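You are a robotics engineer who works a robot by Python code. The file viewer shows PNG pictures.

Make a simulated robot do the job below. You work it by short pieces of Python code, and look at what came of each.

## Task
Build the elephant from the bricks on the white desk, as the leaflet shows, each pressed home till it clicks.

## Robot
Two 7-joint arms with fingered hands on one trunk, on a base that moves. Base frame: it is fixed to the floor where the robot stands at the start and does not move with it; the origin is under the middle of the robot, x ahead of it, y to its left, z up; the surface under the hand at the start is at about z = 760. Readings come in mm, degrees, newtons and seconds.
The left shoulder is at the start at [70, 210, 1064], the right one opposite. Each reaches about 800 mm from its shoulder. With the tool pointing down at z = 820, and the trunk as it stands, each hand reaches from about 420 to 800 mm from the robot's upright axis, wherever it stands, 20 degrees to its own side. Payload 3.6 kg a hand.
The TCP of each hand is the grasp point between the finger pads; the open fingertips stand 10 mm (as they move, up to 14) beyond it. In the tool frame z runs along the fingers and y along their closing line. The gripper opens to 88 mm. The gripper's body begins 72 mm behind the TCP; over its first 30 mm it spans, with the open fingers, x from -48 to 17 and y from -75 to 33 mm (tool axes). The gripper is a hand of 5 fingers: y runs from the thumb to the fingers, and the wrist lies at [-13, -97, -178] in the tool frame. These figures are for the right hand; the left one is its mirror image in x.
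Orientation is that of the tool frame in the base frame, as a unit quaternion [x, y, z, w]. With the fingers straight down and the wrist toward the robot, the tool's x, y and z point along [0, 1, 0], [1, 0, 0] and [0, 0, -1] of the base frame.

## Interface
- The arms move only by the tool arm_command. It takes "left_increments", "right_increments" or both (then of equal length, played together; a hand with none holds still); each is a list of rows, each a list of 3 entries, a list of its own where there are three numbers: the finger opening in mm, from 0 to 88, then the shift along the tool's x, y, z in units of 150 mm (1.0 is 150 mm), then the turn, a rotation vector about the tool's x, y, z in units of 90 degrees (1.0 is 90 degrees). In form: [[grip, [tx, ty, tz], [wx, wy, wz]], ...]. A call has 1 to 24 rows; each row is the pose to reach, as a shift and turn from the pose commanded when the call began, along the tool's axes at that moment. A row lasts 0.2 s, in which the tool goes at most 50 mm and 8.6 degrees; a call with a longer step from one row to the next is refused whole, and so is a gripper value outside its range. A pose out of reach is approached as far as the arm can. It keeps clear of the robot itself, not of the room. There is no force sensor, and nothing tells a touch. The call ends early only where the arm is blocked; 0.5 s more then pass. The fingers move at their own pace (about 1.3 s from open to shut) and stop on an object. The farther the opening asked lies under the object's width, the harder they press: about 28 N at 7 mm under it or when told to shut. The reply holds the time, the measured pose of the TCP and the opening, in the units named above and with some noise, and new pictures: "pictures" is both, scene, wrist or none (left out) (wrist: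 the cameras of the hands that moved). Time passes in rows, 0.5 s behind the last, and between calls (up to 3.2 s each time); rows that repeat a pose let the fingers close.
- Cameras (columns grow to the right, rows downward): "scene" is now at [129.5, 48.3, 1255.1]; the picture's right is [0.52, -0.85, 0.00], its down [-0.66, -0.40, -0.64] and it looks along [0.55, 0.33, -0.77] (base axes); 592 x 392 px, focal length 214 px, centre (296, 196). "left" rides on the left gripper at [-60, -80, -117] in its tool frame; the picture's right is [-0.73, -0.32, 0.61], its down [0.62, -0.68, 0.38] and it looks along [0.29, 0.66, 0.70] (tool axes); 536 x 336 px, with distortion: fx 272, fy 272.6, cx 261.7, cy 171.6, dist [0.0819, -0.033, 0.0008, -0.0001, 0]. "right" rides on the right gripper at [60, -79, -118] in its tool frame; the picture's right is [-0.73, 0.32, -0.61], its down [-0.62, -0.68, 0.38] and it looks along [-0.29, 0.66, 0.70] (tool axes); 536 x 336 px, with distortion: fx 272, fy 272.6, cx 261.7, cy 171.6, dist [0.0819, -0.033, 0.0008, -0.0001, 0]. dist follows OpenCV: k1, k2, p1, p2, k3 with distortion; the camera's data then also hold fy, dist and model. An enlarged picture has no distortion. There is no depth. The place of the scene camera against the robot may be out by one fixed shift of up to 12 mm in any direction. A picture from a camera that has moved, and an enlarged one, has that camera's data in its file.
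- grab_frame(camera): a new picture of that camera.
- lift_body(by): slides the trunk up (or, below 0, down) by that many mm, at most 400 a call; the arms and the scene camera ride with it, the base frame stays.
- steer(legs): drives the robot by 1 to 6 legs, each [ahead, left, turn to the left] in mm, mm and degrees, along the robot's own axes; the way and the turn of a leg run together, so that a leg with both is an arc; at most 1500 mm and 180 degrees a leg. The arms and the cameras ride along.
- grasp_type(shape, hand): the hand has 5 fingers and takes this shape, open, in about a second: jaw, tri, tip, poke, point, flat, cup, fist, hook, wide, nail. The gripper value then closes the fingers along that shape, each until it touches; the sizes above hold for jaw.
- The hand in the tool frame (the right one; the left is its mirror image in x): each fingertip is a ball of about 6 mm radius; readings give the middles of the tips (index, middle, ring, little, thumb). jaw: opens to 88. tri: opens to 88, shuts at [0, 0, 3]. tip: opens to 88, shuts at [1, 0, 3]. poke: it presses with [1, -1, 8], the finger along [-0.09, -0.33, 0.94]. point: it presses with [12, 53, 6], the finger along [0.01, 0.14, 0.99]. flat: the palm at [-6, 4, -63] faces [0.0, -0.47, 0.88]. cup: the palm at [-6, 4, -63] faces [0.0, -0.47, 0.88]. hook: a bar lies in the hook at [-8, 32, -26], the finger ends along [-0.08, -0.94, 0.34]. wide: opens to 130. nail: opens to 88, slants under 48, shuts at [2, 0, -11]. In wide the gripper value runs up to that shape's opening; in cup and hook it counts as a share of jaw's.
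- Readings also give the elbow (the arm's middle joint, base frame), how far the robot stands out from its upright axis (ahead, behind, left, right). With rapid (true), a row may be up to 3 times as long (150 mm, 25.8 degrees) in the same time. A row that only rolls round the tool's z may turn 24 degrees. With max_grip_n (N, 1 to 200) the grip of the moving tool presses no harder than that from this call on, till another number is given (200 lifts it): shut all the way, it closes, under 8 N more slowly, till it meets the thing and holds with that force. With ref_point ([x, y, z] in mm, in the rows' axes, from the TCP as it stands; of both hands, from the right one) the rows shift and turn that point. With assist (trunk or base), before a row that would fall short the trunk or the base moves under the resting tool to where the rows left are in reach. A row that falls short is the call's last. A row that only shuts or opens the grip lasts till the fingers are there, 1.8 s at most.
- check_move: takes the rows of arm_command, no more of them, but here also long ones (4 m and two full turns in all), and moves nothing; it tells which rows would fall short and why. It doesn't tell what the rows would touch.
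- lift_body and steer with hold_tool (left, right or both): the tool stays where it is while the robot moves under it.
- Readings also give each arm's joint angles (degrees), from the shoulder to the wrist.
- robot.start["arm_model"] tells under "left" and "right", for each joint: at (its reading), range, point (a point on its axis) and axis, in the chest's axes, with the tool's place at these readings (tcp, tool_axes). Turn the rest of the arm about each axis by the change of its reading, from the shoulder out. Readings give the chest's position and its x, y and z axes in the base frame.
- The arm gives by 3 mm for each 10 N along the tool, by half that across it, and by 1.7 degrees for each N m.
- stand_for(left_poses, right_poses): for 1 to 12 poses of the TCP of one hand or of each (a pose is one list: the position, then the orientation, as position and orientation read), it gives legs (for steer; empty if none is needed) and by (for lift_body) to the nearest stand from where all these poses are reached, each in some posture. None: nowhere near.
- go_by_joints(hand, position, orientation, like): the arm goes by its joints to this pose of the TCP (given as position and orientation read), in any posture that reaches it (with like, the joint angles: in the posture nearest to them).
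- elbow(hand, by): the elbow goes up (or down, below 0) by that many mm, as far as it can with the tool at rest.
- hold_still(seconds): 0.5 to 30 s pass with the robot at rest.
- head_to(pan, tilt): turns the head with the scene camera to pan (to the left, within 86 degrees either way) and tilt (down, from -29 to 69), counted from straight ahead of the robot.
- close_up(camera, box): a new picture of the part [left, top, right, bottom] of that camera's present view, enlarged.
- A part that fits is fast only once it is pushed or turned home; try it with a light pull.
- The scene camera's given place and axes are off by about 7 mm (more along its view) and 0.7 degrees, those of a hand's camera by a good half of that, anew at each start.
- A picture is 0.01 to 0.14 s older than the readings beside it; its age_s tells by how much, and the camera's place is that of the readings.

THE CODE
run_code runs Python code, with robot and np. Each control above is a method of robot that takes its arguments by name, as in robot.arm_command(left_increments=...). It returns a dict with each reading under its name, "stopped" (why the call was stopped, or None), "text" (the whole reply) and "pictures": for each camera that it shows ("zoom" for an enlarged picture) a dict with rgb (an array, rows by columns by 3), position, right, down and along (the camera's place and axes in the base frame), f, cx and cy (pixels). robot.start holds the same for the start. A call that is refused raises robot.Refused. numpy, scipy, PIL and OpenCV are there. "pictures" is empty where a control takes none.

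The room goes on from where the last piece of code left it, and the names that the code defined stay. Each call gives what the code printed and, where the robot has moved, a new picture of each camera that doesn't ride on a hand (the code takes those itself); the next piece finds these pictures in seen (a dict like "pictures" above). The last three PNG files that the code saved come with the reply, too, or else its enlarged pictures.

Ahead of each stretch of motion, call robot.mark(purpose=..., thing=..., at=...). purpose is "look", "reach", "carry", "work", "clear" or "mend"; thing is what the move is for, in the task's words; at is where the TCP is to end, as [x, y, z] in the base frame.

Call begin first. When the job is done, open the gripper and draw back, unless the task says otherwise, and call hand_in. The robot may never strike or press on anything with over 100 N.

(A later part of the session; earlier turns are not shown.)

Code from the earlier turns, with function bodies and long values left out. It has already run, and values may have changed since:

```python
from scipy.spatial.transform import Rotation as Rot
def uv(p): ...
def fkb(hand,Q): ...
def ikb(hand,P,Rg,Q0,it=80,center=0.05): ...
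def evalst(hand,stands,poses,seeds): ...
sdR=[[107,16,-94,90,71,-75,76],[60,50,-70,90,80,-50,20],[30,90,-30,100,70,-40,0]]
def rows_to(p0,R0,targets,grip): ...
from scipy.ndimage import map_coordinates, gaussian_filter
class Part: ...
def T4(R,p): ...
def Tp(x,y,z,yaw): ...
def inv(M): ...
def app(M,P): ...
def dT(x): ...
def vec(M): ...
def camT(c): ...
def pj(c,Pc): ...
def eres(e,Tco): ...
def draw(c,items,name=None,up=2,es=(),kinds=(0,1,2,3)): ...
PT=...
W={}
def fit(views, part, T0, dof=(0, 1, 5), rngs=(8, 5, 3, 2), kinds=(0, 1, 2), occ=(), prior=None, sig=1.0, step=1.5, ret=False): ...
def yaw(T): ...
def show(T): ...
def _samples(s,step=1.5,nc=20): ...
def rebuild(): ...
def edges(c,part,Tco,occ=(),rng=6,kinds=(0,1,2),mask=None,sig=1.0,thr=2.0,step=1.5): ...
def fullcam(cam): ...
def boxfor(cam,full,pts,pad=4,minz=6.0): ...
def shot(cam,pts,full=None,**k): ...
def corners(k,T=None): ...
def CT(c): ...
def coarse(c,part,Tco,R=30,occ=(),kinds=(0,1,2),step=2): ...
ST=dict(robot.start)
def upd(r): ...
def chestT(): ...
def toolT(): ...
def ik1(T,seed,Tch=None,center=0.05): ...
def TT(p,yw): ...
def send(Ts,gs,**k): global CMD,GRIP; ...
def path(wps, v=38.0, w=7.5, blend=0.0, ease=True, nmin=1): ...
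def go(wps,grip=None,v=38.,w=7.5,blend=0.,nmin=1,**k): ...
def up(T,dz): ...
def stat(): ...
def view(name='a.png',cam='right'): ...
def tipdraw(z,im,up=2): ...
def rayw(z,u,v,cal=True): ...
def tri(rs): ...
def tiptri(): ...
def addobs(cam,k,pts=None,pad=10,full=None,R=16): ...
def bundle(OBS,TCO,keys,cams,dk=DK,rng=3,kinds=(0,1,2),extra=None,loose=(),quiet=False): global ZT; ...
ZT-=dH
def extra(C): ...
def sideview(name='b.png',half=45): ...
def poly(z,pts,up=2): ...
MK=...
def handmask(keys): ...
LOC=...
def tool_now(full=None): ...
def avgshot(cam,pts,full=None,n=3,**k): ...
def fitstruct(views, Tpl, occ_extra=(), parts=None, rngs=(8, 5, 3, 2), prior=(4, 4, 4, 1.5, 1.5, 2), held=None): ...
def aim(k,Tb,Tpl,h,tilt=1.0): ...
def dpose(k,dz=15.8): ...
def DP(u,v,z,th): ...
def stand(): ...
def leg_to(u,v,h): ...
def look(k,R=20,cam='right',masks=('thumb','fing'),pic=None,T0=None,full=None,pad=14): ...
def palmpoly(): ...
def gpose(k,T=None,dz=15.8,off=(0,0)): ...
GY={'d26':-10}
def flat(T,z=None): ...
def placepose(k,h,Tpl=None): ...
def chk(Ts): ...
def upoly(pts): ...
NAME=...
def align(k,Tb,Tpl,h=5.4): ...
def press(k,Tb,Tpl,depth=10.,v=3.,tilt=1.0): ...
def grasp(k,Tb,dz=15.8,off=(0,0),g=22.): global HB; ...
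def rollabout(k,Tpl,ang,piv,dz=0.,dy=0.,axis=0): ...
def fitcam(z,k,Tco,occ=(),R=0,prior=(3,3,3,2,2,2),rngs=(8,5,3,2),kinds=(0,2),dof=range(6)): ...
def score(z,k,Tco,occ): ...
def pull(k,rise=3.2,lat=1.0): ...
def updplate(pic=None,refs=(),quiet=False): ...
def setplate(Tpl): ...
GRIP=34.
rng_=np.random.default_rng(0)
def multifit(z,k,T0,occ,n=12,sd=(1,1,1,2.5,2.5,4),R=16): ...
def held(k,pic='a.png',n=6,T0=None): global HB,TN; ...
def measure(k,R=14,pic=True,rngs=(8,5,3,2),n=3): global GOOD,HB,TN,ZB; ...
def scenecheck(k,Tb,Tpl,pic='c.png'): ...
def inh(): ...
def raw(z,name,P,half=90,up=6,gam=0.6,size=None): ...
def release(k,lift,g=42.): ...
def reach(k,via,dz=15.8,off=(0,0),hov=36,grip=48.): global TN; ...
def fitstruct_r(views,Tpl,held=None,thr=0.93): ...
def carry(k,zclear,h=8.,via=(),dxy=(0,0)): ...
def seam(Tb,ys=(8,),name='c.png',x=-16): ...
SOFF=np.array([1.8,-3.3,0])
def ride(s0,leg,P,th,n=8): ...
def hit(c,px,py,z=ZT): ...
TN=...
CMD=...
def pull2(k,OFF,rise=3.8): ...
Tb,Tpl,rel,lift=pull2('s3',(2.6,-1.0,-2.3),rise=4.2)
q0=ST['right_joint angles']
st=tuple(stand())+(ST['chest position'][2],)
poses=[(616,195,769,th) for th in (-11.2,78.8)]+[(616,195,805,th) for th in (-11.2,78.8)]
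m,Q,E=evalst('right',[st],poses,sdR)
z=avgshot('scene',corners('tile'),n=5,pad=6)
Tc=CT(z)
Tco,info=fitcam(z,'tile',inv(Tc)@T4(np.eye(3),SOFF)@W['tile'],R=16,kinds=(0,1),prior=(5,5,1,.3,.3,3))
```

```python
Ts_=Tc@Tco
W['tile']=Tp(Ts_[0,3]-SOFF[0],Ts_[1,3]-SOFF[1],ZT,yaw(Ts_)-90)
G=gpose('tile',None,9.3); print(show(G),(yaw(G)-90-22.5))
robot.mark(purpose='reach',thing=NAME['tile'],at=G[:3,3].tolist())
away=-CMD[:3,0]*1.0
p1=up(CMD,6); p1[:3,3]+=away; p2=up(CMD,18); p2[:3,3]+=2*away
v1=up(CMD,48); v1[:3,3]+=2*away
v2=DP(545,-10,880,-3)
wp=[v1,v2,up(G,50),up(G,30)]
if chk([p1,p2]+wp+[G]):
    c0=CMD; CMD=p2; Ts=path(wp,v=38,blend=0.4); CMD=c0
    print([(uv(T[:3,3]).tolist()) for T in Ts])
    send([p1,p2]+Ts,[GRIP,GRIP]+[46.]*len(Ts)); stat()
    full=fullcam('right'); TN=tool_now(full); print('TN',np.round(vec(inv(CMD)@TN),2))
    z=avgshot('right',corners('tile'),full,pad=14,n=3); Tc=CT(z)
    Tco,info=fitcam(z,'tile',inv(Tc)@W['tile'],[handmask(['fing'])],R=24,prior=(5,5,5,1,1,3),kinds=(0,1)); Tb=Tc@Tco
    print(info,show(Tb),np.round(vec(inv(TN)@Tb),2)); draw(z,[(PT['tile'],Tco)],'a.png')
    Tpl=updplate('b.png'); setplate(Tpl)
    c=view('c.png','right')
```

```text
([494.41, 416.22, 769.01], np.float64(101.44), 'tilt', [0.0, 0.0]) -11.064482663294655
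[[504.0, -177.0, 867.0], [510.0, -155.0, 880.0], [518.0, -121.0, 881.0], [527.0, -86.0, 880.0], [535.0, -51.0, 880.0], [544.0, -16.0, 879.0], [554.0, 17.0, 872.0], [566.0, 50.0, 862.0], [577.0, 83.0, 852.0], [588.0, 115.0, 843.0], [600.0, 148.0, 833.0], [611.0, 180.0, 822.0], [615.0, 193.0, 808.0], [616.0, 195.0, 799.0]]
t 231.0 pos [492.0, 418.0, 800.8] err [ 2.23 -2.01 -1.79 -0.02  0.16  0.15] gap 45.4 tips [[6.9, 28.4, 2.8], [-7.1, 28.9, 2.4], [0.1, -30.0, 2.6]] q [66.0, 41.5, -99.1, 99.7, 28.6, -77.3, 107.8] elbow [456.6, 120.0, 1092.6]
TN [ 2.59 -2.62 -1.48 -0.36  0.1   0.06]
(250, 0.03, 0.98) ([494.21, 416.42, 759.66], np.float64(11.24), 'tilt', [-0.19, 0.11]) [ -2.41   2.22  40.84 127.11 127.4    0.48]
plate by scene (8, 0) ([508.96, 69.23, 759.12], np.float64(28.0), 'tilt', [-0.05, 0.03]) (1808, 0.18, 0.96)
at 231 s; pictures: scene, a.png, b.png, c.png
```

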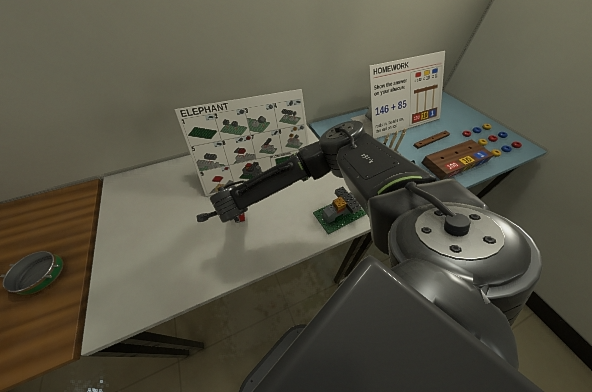

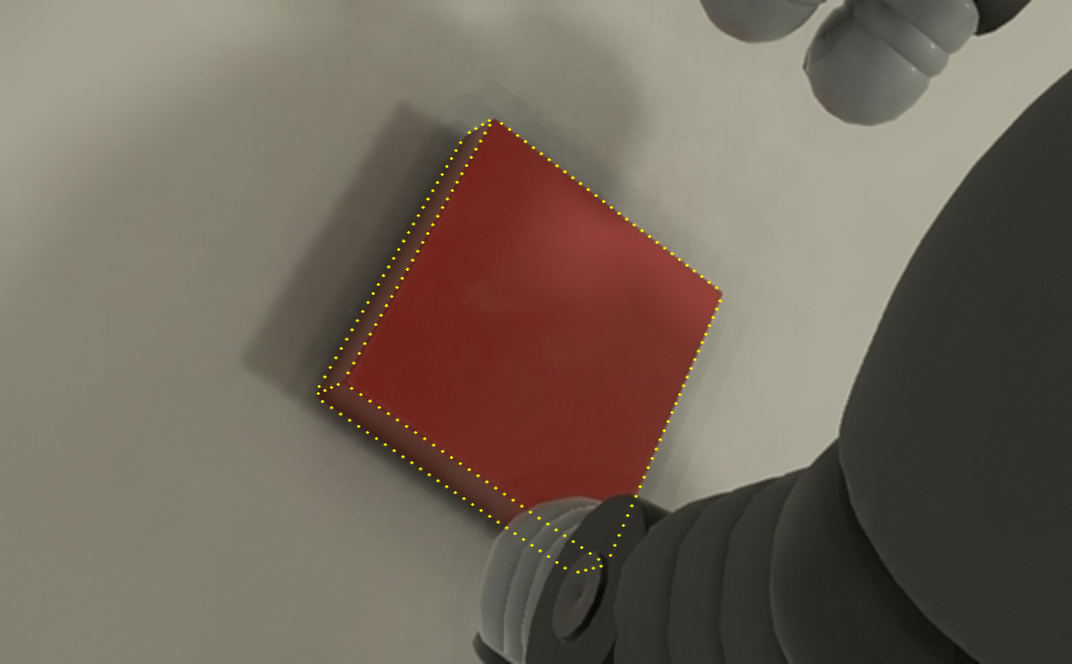

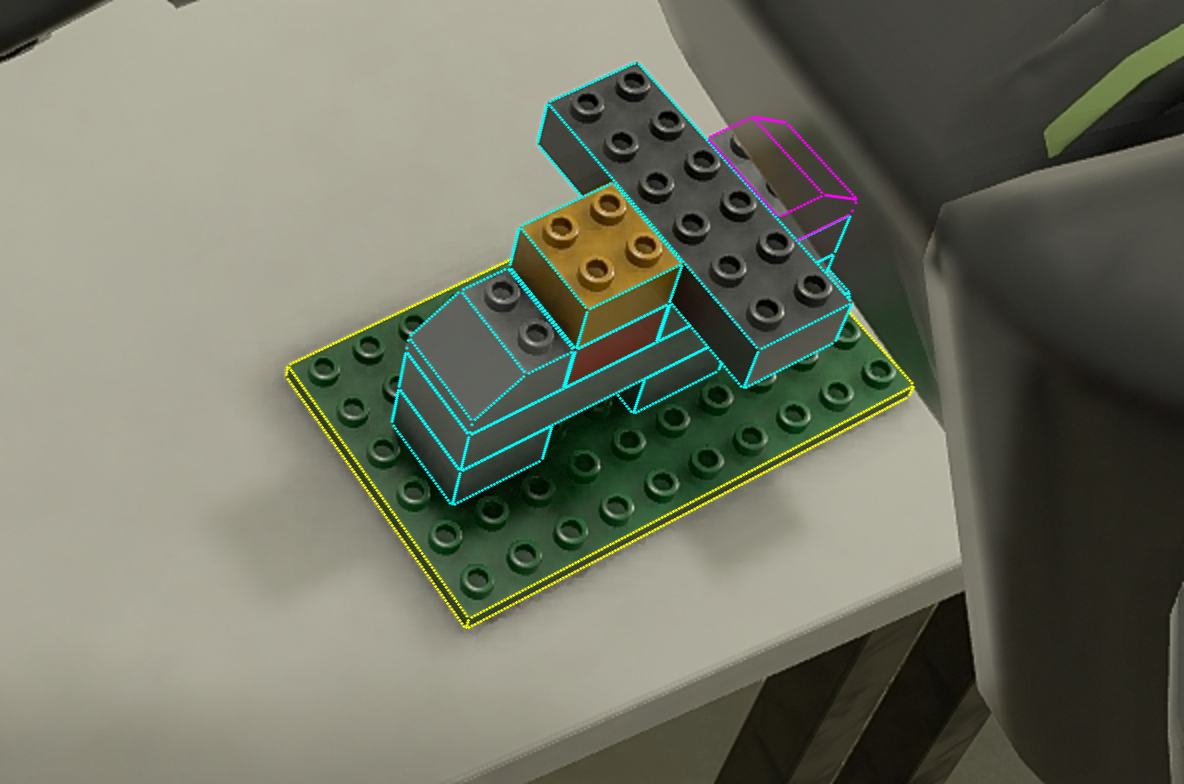

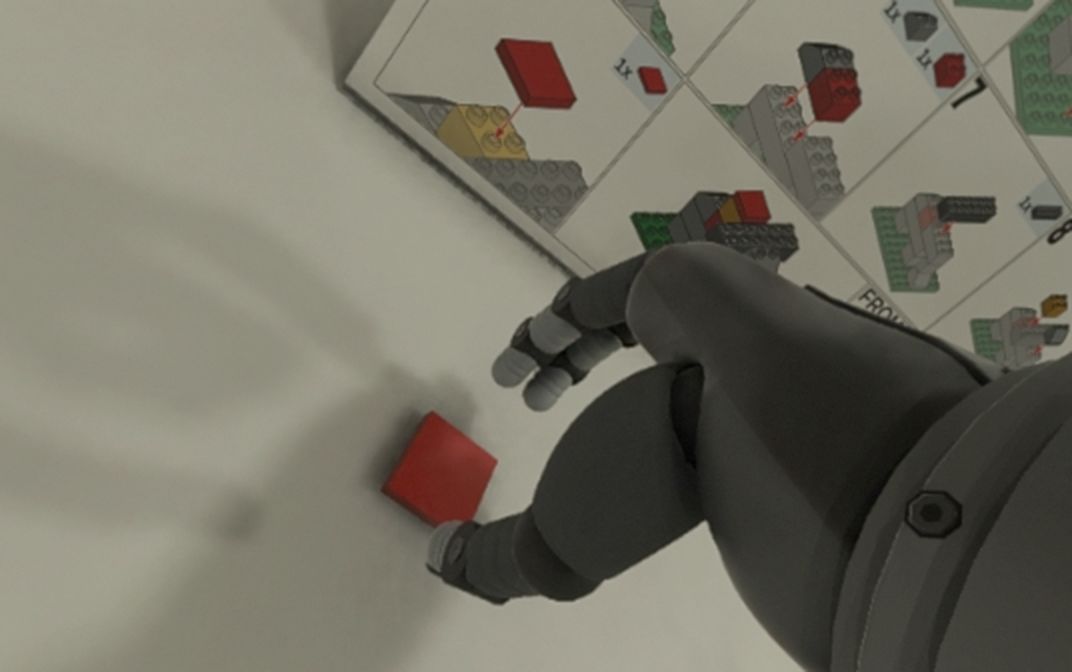

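```python
Tb=flat(Tb); W['tile']=flat(Tb,ZT)
G=gpose('tile',Tb,8.2)@dT(np.array([0,0,0,-1.5,0,0]))
D=inv(CMD)@TN
Gc=G@inv(D)
Ts=path([up(Gc,12),Gc],v=12,blend=0.3)
if chk(Ts):
    send(Ts+[Gc,Gc],[GRIP]*len(Ts)+[GRIP,27.]); stat()
    full=fullcam('right'); TN=tool_now(full); print('TN',np.round(vec(inv(CMD)@TN),2),show(TN))
    HB=inv(G)@Tb
    z=avgshot('right',corners('tile',TN@HB),full,pad=14,n=4); Tc=CT(z)
    Tco,info=fitcam(z,'tile',inv(Tc)@TN@HB,[handmask(['thumb'])],R=20,prior=(3,3,3,4,4,4),kinds=(0,1)); Tb2=Tc@Tco
    HB=inv(TN)@Tb2; print(info,show(Tb2),np.round(HB[:3,3],2),inh()); draw(z,[(PT['tile'],Tco)],'a.png')
    raw(z,'b.png',Tb2[:3,3],half=130,up=3)
```

```text
t 233.7 pos [497.2, 415.2, 772.5] err [ 0.8   0.16 -6.06 -0.22 -0.11  0.02] gap 23.1 tips [[5.9, 11.8, 1.8], [-7.1, 14.8, 1.4], [0.7, -14.9, 1.1]] q [62.7, 39.7, -99.6, 94.9, 25.0, -74.5, 108.9] elbow [448.6, 125.6, 1076.5]
TN [ 2.17 -1.21 -6.04 -0.24  0.01  0.03] ([495.59, 416.28, 772.45], np.float64(101.27), 'tilt', [1.38, 0.18])
(218, 0.06, 0.99) ([492.92, 415.21, 759.13], np.float64(15.29), 'tilt', [0.2, 0.21]) [-0.5  -3.15 13.25] [ 1.62 -0.01 -4.02]
at 234 s; pictures: scene, a.png, b.png
```

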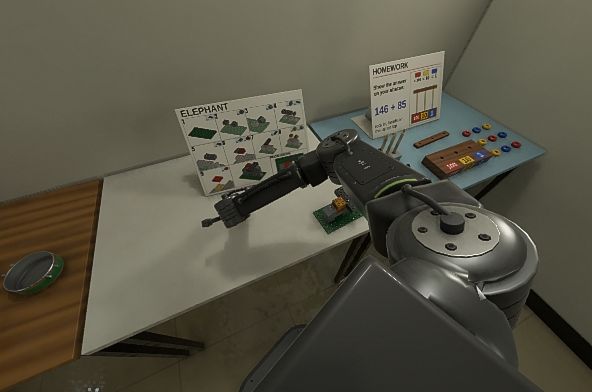

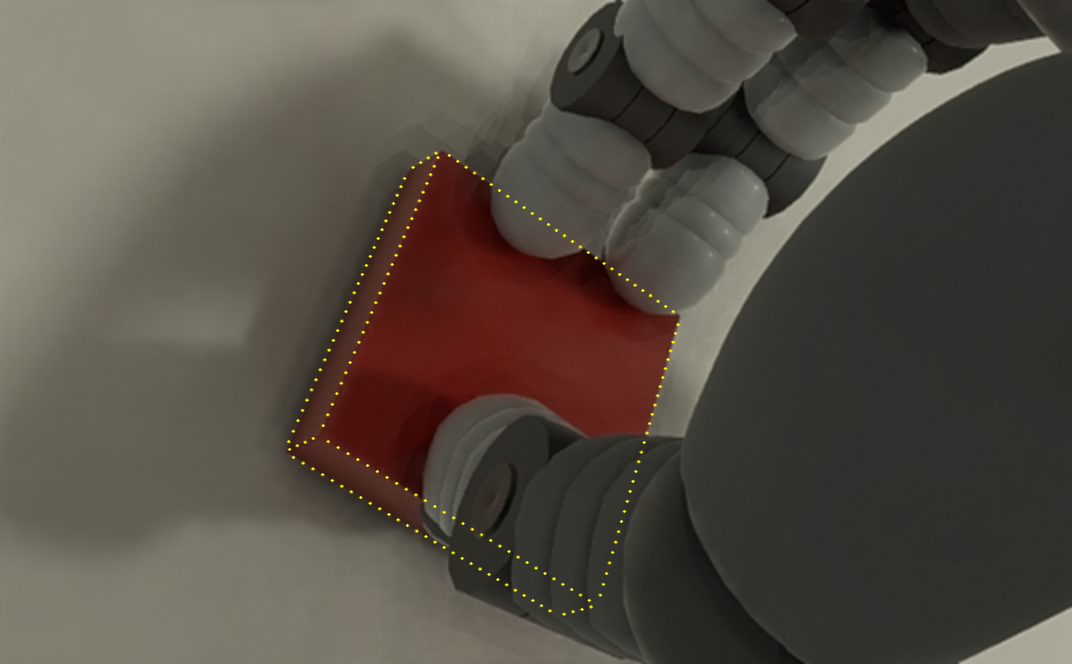

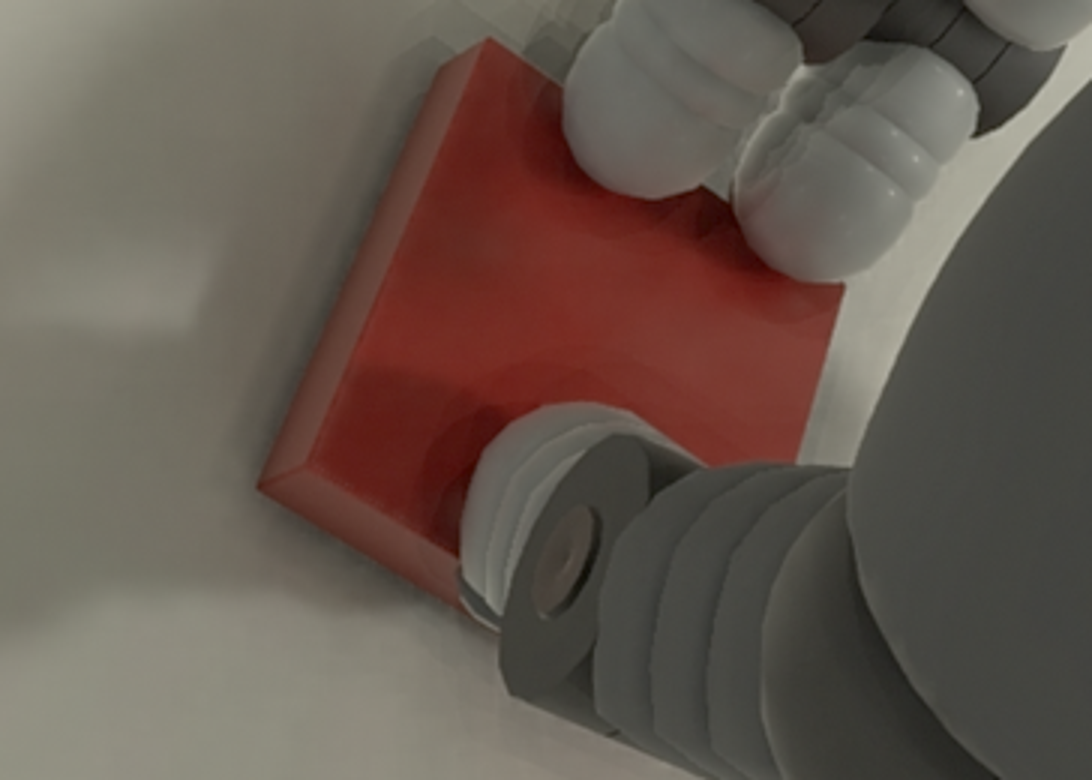

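```python
W['tile']=flat(Tb2,ZT)
G=gpose('tile',None,0)
robot.mark(purpose='mend',thing=NAME['tile'],at=G[:3,3].tolist())
D0=T4(np.eye(3),[2.4,-2.0,-1.5])
H1=up(G,27)@inv(D0)
p1=up(CMD,9)
send([p1,H1,H1],[GRIP]*3); stat()
r=upd(robot.grasp_type(shape='nail',hand='right')); GRIP=88.; print(r['text']); print(ST['right_fingertips'],ST['right_finger_gap'])
send([H1],[42.]); stat(); print(ST['right_fingertips'])
full=fullcam('right'); TN=tool_now(full); print('TN',np.round(vec(inv(CMD)@TN),2),show(TN))
c=view('c.png','right')
z=avgshot('right',corners('tile'),full,pad=40,n=3); Tc=CT(z)
draw(z,[(PT['tile'],inv(Tc)@W['tile'])],'a.png');
```

```text
t 235.0 pos [494.9, 414.2, 786.6] err [ 0.9  -0.35 -1.39 -0.09  0.07  0.08] gap 26.6 tips [[6.8, 18.3, 3.9], [-7.1, 18.7, 2.8], [0.5, -19.7, 2.8]] q [65.8, 42.2, -101.1, 98.7, 27.1, -72.7, 106.0] elbow [452.9, 113.2, 1092.1]
time: 235.9
left_position: [-22.9, 750.9, 1136.9]
left_orientation: [0.393, 0.92, -0.001, 0.0]
left_finger_gap: 88.0
left_shape: jaw
left_fingertips: [[-5.0, 48.5, 2.1], [9.1, 51.2, 2.7], [23.6, 50.0, -0.4], [36.1, 47.7, -16.7], [-0.5, -50.4, 1.7]]
left_joint angles: [27.6, 130.2, -26.4, 127.5, 109.6, -39.7, 21.8]
left_elbow: [-338.8, 527.4, 1377.9]
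right_position: [494.8, 414.1, 786.7]
right_orientation: [0.607, 0.794, 0.001, 0.0]
right_finger_gap: 78.0
right_shape: nail
right_fingertips: [[1.1, 48.9, 1.9], [-6.8, -3.1, -38.1], [-21.1, -5.0, -46.9], [-30.3, -7.6, -51.8], [0.2, -49.1, 0.9]]
right_joint angles: [65.8, 42.2, -101.1, 98.7, 27.1, -72.7, 106.0]
right_elbow: [452.9, 113.2, 1092.1]
trunk travel left (down, up): [-733.0, 207.0]
robot x, y, heading: [-30.3, 196.9, 43.9]
stands out: [581.0, 267.0, 526.0, 465.0]
chest position: [-28.0, 201.2, 1198.1]
chest axes: [[0.7213, 0.6926, -0.0019], [-0.6926, 0.7213, -0.0005], [0.001, 0.0017, 1.0]]
head pan, tilt: [-45.0, 51.9]
[[1.1, 48.9, 1.9], [-6.8, -3.1, -38.1], [-21.1, -5.0, -46.9], [-30.3, -7.6, -51.8], [0.2, -49.1, 0.9]] 78.0
t 237.3 pos [494.9, 414.2, 786.6] err [ 0.9  -0.35 -1.39 -0.09  0.07  0.08] gap 41.8 tips [[0.2, 26.8, -10.6], [-7.5, -2.6, -39.2], [0.6, -26.7, -10.5]] q [65.8, 42.2, -101.1, 98.7, 27.1, -72.7, 106.0] elbow [452.9, 113.2, 1092.1]
[[0.2, 26.8, -10.6], [-7.5, -2.6, -39.2], [-21.1, -5.0, -46.9], [-30.3, -7.6, -51.8], [0.6, -26.7, -10.5]]
TN [ 2.22  0.7  -0.71 -0.27 -0.04 -0.07] ([495.57, 415.76, 785.91], np.float64(105.36), 'tilt', [0.27, 0.03])
at 237 s; pictures: scene, c.png, a.png
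```

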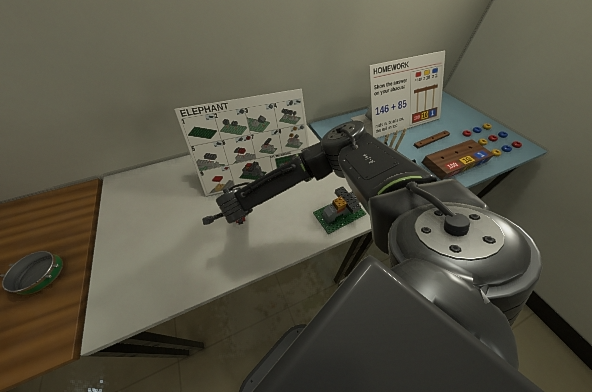

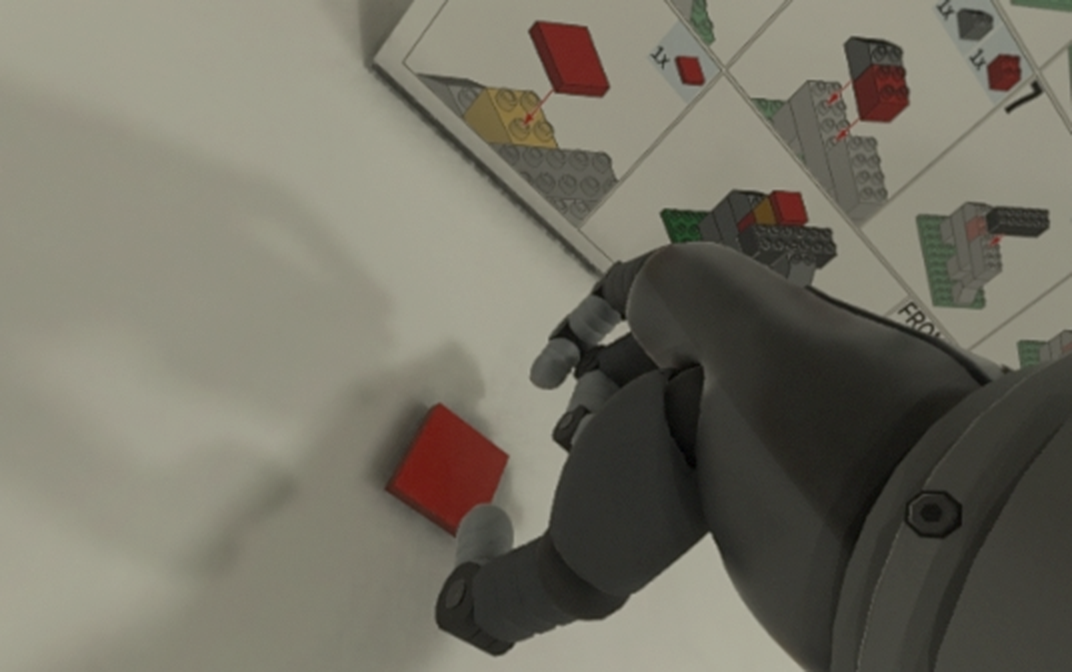

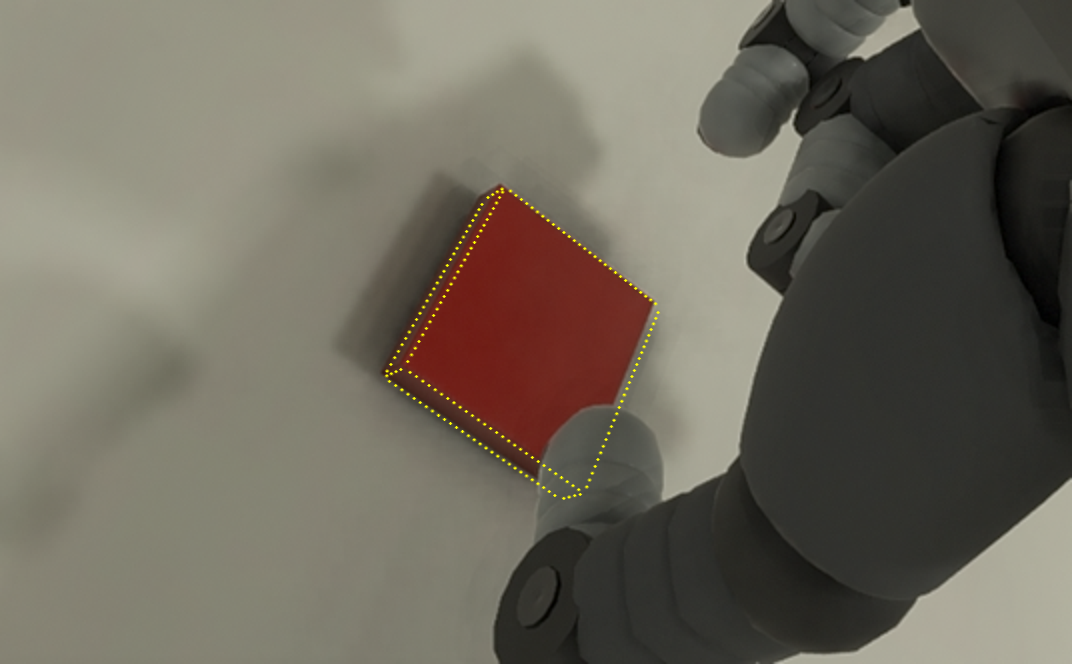

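```python
from scipy.ndimage import binary_dilation, distance_transform_edt
def redocc(z,px=9):
    a=gaussian_filter(z['rgb'].astype(float),(1,1,0)); red=(a[...,0]-a[...,1]>14)&(a[...,0]>1.3*a[...,1])&(a[...,1]<1.45*a[...,2]+8)
    d=distance_transform_edt(~red); h,w=d.shape
    def f(Pc):
        q=pj(z,Pc); x=np.clip(q[:,0].astype(int),0,w-1); y=np.clip(q[:,1].astype(int),0,h-1); return d[y,x]>px
    return f
def tilefit(T0,prior=(3,3,3,1,1,3),pic='a.png',R=14,pad=14,occ=None):
    global TN,ZB
    full=fullcam('right'); TN=tool_now(full)
    z=avgshot('right',corners('tile',T0),full,pad=pad,n=4); Tc=CT(z); ZB=z
    Tco,info=fitcam(z,'tile',inv(Tc)@T0,[redocc(z,14)]+(occ or []),R=R,prior=prior,kinds=(0,1))
    Tco,info=fitcam(z,'tile',Tco,[redocc(z,3)]+(occ or []),prior=prior,kinds=(0,1),rngs=(4,3,2,2))
    T=Tc@Tco; H=inv(TN)@T; Rn=np.round(H[:3,:3])
    print('tile',info,show(T),'inhand',np.round(H[:3,3],2),np.round(np.degrees(Rot.from_matrix(H[:3,:3]@Rn.T).as_rotvec()),2))
    if pic: draw(z,[(PT['tile'],Tco)],pic)
    return T
Tb=flat(tilefit(W['tile'])); W['tile']=flat(Tb,ZT)
D=inv(CMD)@TN; print(np.round(vec(D),2))
G=gpose('tile',Tb,-5.2)@T4(np.eye(3),[-0.7,0,0])
Gc=G@inv(D)
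robot.mark(purpose='reach',thing=NAME['tile'],at=G[:3,3].tolist())
Ts=path([up(Gc,14),up(Gc,4)],v=12,blend=0.3)+[Gc]
if chk(Ts):
    send(Ts,[42.]*len(Ts)); stat()
    Tb3=tilefit(W['tile']); print('TN',np.round(vec(inv(CMD)@TN),2),show(TN))
    raw(ZB,'b.png',Tb3[:3,3],half=150,up=3)
```

```text
tile (239, 0.01, 0.97) ([493.31, 416.05, 758.88], np.float64(15.82), 'tilt', [-0.13, 0.11]) inhand [ 0.9  -2.23 27.02] [ 0.17 -0.1  -0.46]
[ 2.22  0.7  -0.71 -0.27 -0.04 -0.07]
t 238.8 pos [491.8, 414.2, 756.0] err [ 1.56 -1.27 -3.02 -0.52  0.01  0.06] gap 42.1 tips [[-0.1, 27.0, -11.1], [-7.5, -2.6, -39.2], [0.6, -26.7, -10.5]] q [62.3, 40.1, -101.5, 94.1, 24.1, -69.6, 107.0] elbow [448.7, 123.7, 1074.5]
tile (262, 0.0, 0.99) ([493.27, 415.5, 760.03], np.float64(15.74), 'tilt', [-0.19, 0.12]) inhand [ 0.46  0.25 -3.45] [ 0.22 -0.11 -0.06]
TN [ 1.94  0.28 -3.6  -0.64 -0.1   0.07] ([493.18, 414.99, 756.57], np.float64(105.68), 'tilt', [0.37, 0.04])
at 239 s; pictures: scene, a.png, b.png
```

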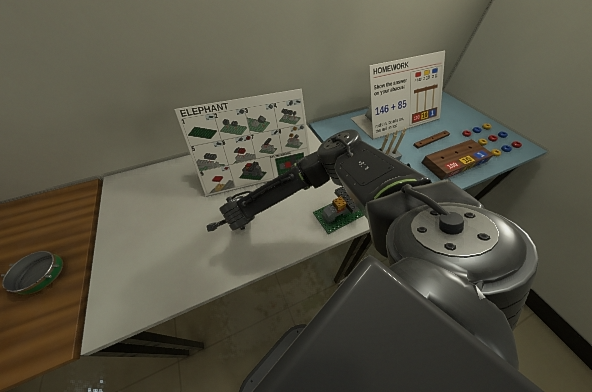

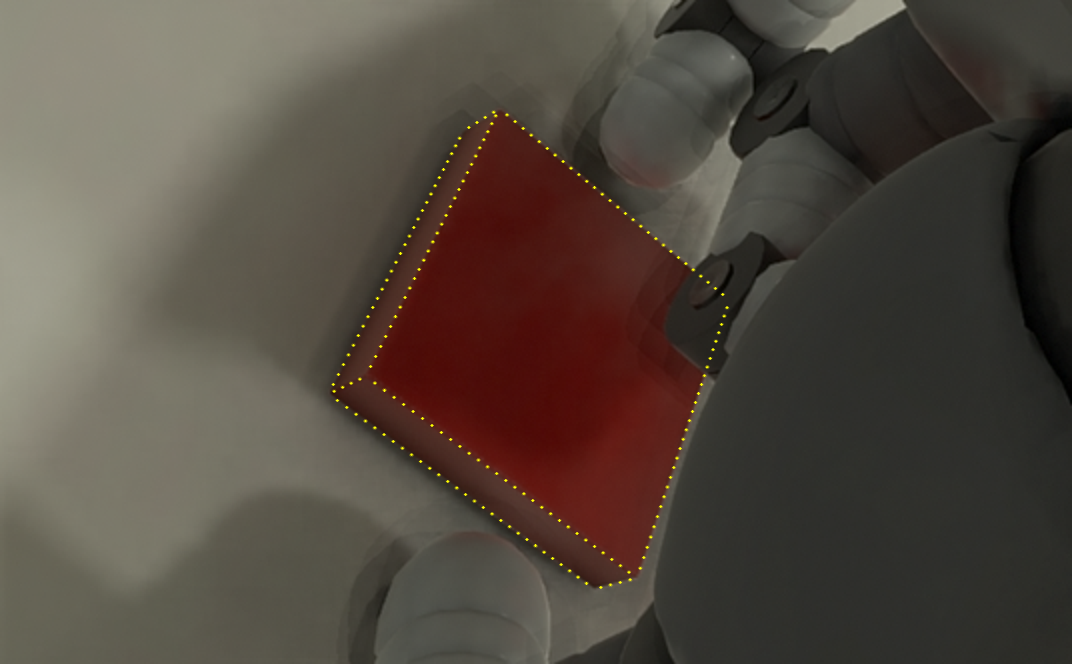

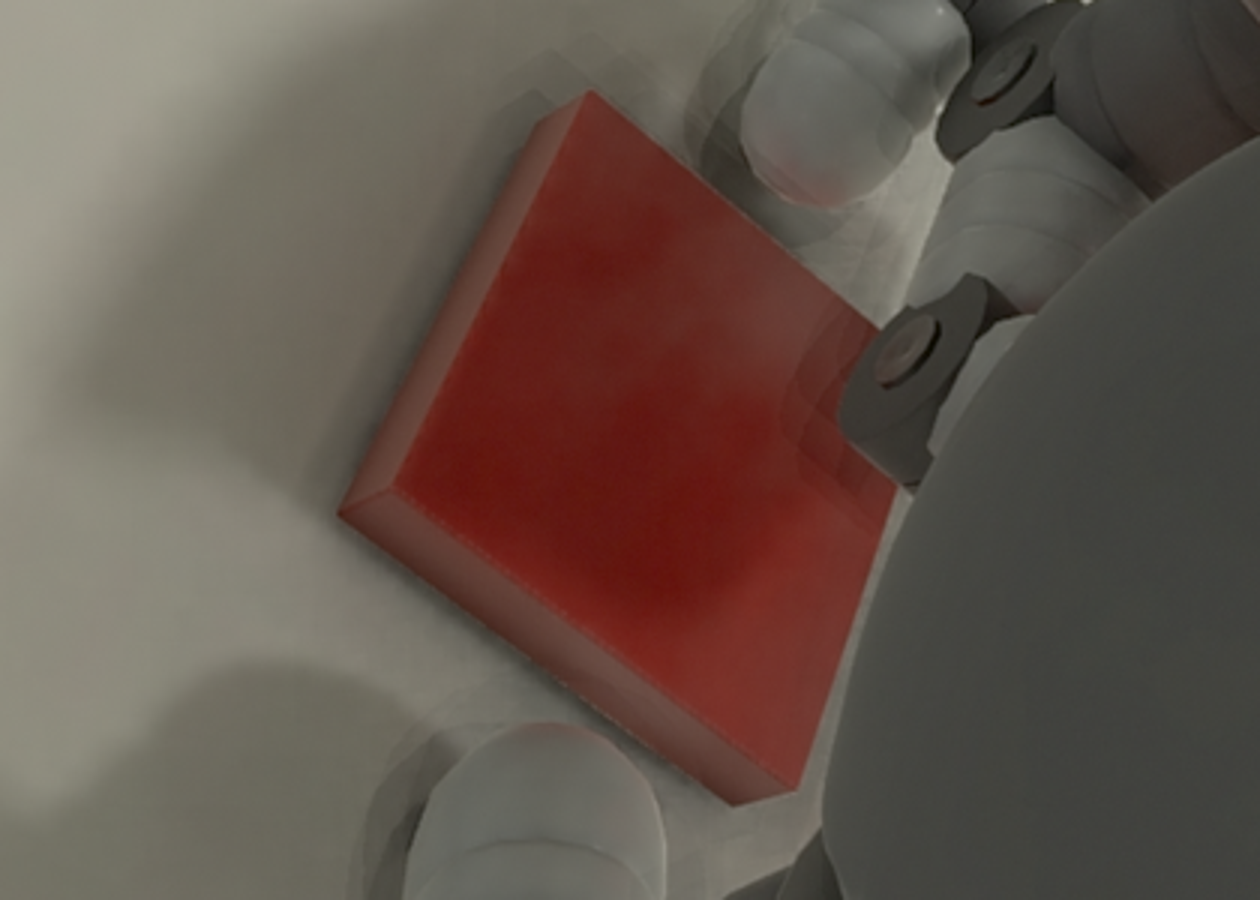

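```python
send([CMD.copy()],[0.],max_grip_n=5); stat()
Tb3=tilefit(Tb3,prior=(3,3,3,5,5,5)); HB=inv(TN)@Tb3; print('TN',np.round(vec(inv(CMD)@TN),2),show(TN))
raw(ZB,'b.png',Tb3[:3,3],half=150,up=3);
```

```text
t 239.7 pos [492.6, 415.4, 755.5] err [ 2.49 -0.17 -2.52 -0.68 -0.01  0.06] gap 31.6 tips [[2.3, 19.5, -11.1], [-7.5, -2.6, -39.2], [0.6, -24.8, -11.1]] q [62.2, 40.1, -101.5, 94.0, 24.0, -69.5, 107.0] elbow [448.7, 123.7, 1074.5]
tile (248, 0.01, 0.97) ([493.51, 414.36, 758.92], np.float64(16.45), 'tilt', [-0.68, -0.9]) inhand [ 0.22 -1.44 -2.68] [-0.52  0.69 -0.8 ]
TN [ 1.02  1.88 -3.29 -0.66 -0.06  0.09] ([494.98, 414.54, 756.25], np.float64(105.65), 'tilt', [0.38, 0.09])
at 240 s; pictures: scene, a.png, b.png
```

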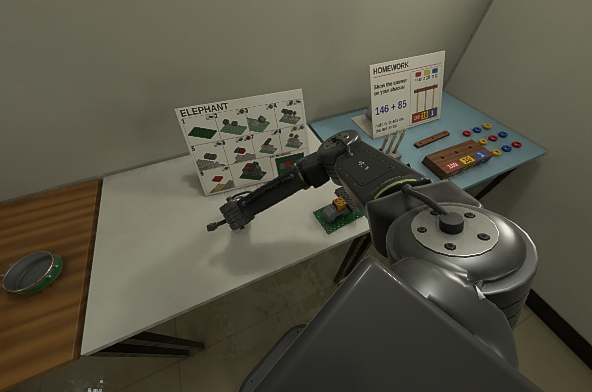

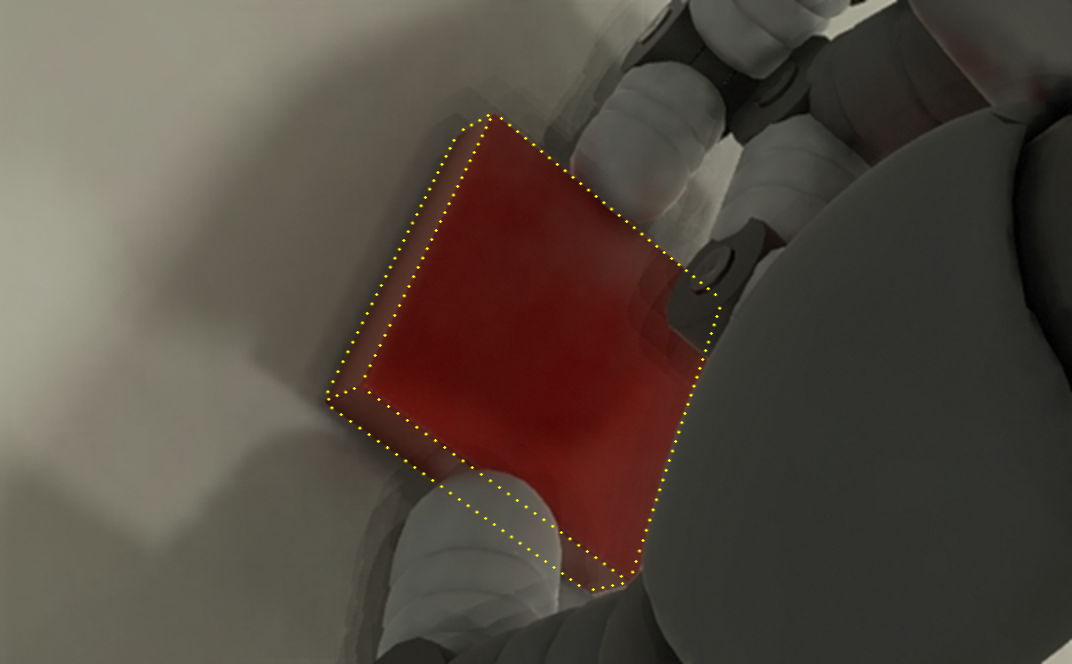

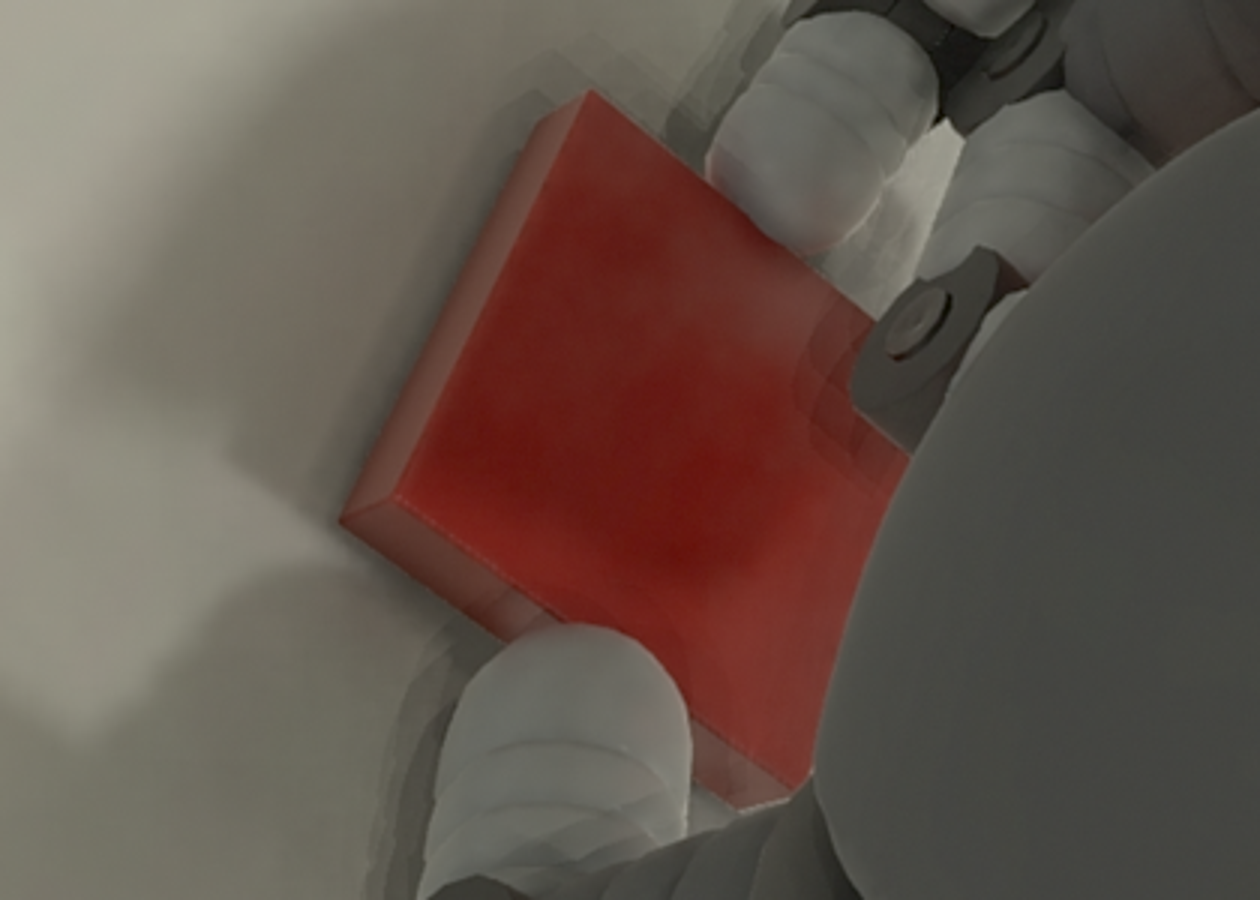

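```python
HB=inv(TN)@Tb3
robot.mark(purpose='carry',thing=NAME['tile'],at=placepose('tile',0)[:3,3].tolist())
send([up(CMD,5),up(CMD,13)],[0.,0.]); stat()
full=fullcam('right'); TN=tool_now(full)
Tb3=tilefit(TN@HB,prior=(3,3,3,8,8,8),R=24); HB=inv(TN)@Tb3; print('TN',np.round(vec(inv(CMD)@TN),2),show(TN))
raw(ZB,'b.png',Tb3[:3,3],half=150,up=3);
```

```text
t 240.8 pos [493.1, 414.2, 766.9] err [ 1.2  -0.   -0.93 -0.43 -0.06  0.06] gap 26.4 tips [[1.7, 19.1, -10.1], [-6.8, -3.1, -47.1], [0.6, -21.1, -11.3]] q [63.1, 41.0, -100.8, 96.2, 24.9, -71.0, 106.3] elbow [449.7, 116.1, 1078.6]
tile (212, 0.02, 0.98) ([493.32, 412.5, 765.99], np.float64(18.69), 'tilt', [-5.44, 1.6]) inhand [-1.77  0.02  1.41] [-4.45 -3.04 -2.93]
TN [ 1.29 -0.29 -1.42 -0.56 -0.13  0.11] ([492.81, 414.21, 767.39], np.float64(105.63), 'tilt', [0.3, -0.01])
at 241 s; pictures: scene, a.png, b.png
```

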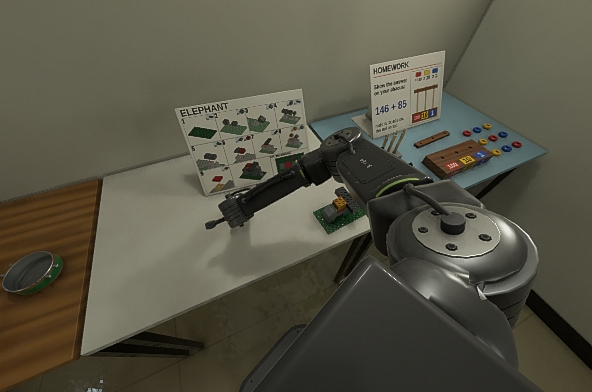

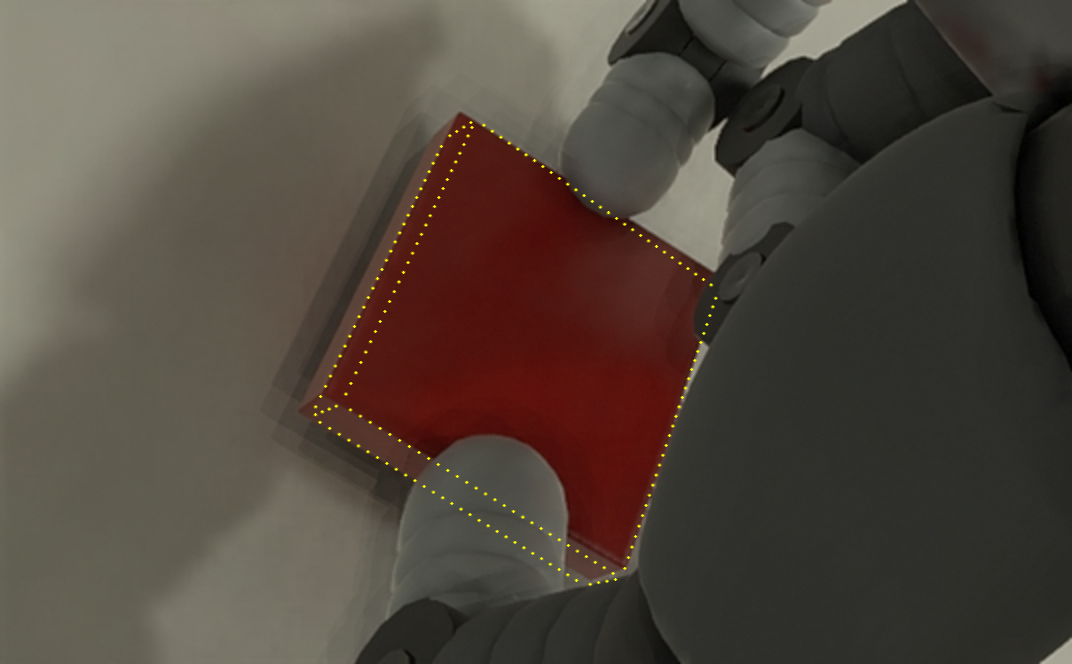

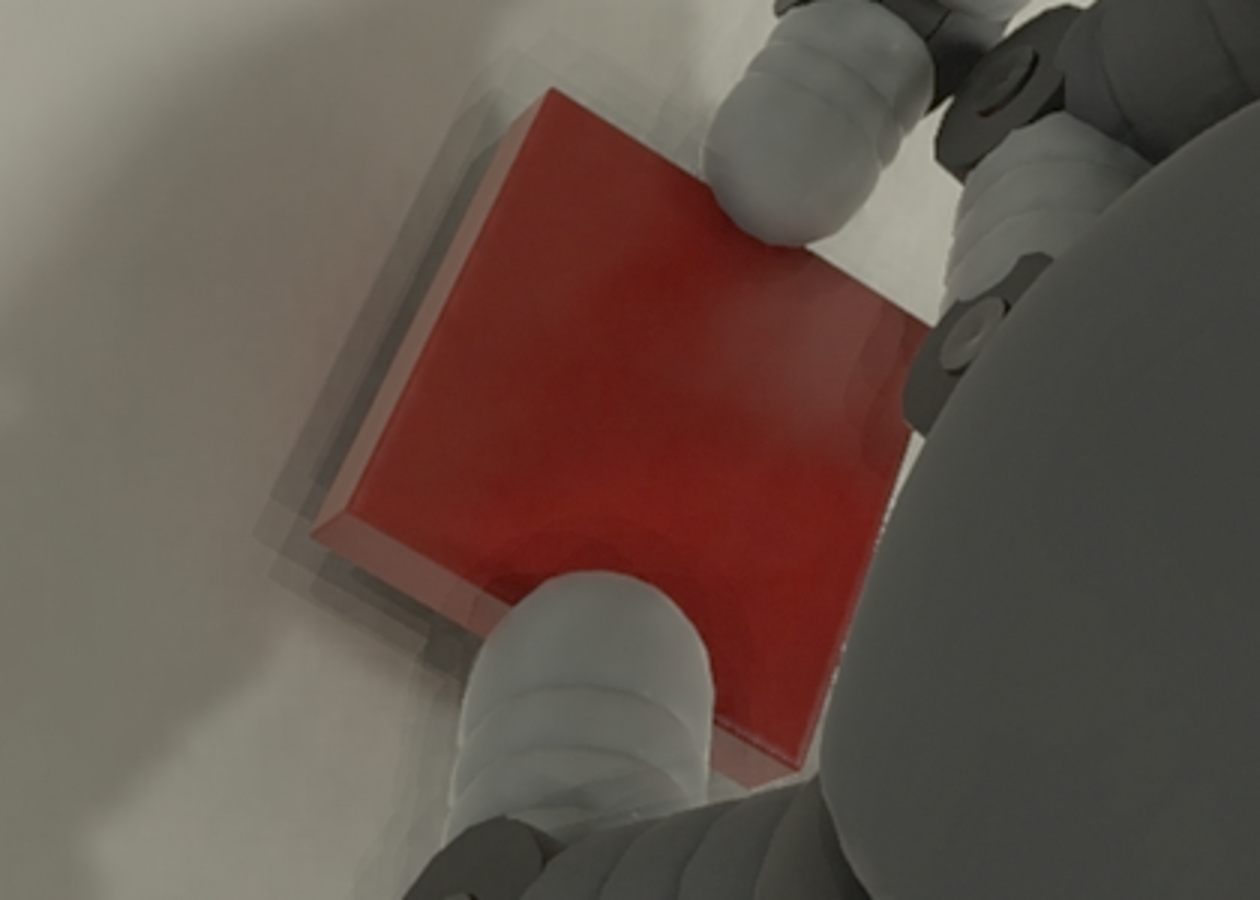

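```python
def tscore(z,Tco,occ):
    e=edges(z,PT['tile'],Tco,occ,3,(0,1)); r=eres(e,Tco)/e['w']
    return float((e['w']*np.exp(-0.5*(r/0.6)**2)).sum())
def tilemulti(z,T0,n=12,occ=(),sd=(1.5,1.5,1.5,4,6,4)):
    Tc=CT(z); res=[]; o1=[redocc(z,14)]+list(occ); o2=[redocc(z,3)]+list(occ)
    for i in range(n):
        Ti=inv(Tc)@T0@dT(rng_.normal(size=6)*sd*(i>0))
        try:
            Tco,info=fitcam(z,'tile',Ti,o1,R=0,prior=(4,4,4,10,10,10),kinds=(0,1),rngs=(12,10,8,6))
            Tco,info=fitcam(z,'tile',Tco,o2,prior=(4,4,4,10,10,10),kinds=(0,1),rngs=(4,3,2,2))
            res.append((tscore(z,Tco,o2),Tco,info))
        except Exception as e: pass
    res.sort(key=lambda x:-x[0]); print([round(r[0]) for r in res],res[0][2])
    return Tc@res[0][1]
Tb3=tilemulti(ZB,TN@T4(HB[:3,:3],[0.5,-1.4,-1.5]),n=16); HB=inv(TN)@Tb3; print(show(Tb3),np.round(HB[:3,3],2),inh())
draw(ZB,[(PT['tile'],inv(CT(ZB))@Tb3)],'a.png')
print('tips in tile frame',np.round(app(inv(HB),np.array(ST['right_fingertips'])[[0,4]]),1))
```

```text
[86, 86, 86, 86, 86, 86, 86, 86, 54, 54, 53, 53, 49, 49, 41, 31] (245, 0.0, 1.0)
([491.55, 413.91, 768.47], np.float64(18.02), 'tilt', [-5.95, 7.45]) [ 0.05 -1.29 -1.09] [-3.29 -8.79 -2.14]
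tips in tile frame [[ 20.9  -0.4   7.9]
 [-19.2  -0.4  11.3]]
at 241 s; pictures: a.png
```

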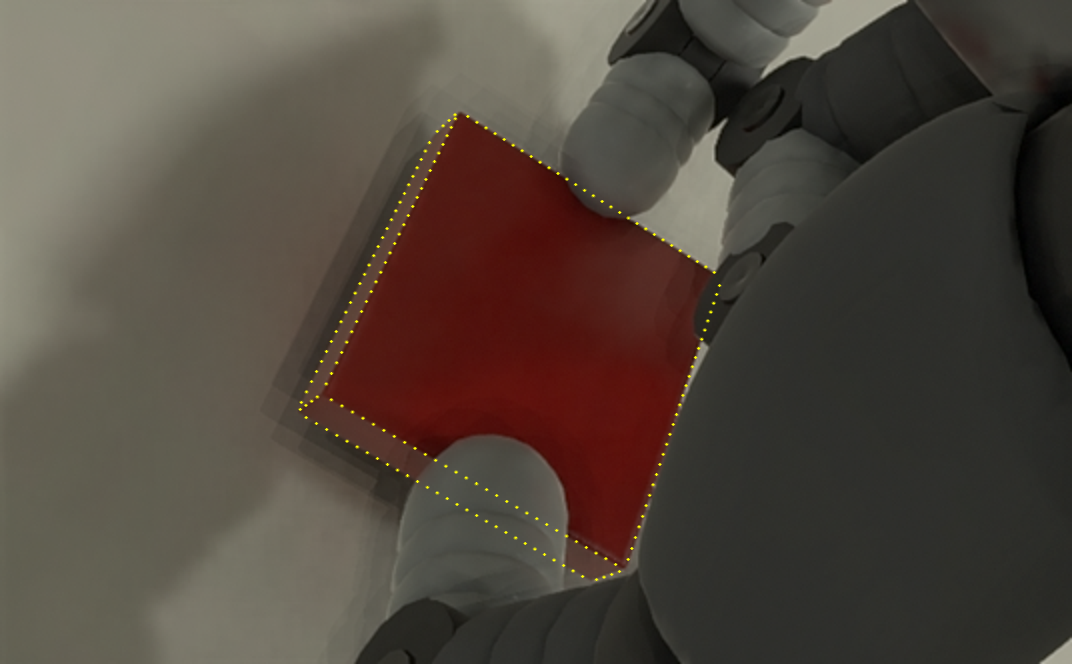

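```python
c=view('a.png','right')
print({k:len(v) for k,v in MK.items()})
P8=placepose('tile',8); print(show(P8),uv(P8[:3,3]))
Tb4=tilemulti(avgshot('right',corners('tile',Tb3),pad=14,n=4),Tb3,n=2); print(np.round(vec(inv(Tb3)@Tb4),2))
```

```text
{'thumb': 25, 'fing': 8, 'thumb32': 25, 'fing32': 8, 'thumb16': 27, 'fing16': 8}
([500.69, 87.3, 849.76], np.float64(115.59), 'tilt', [-6.88, 6.32]) [ 496. -111.  850.]
[86, 86] (246, 0.0, 1.0)
[ 0.    0.    0.01  0.01 -0.    0.01]
at 241 s; pictures: a.png
```

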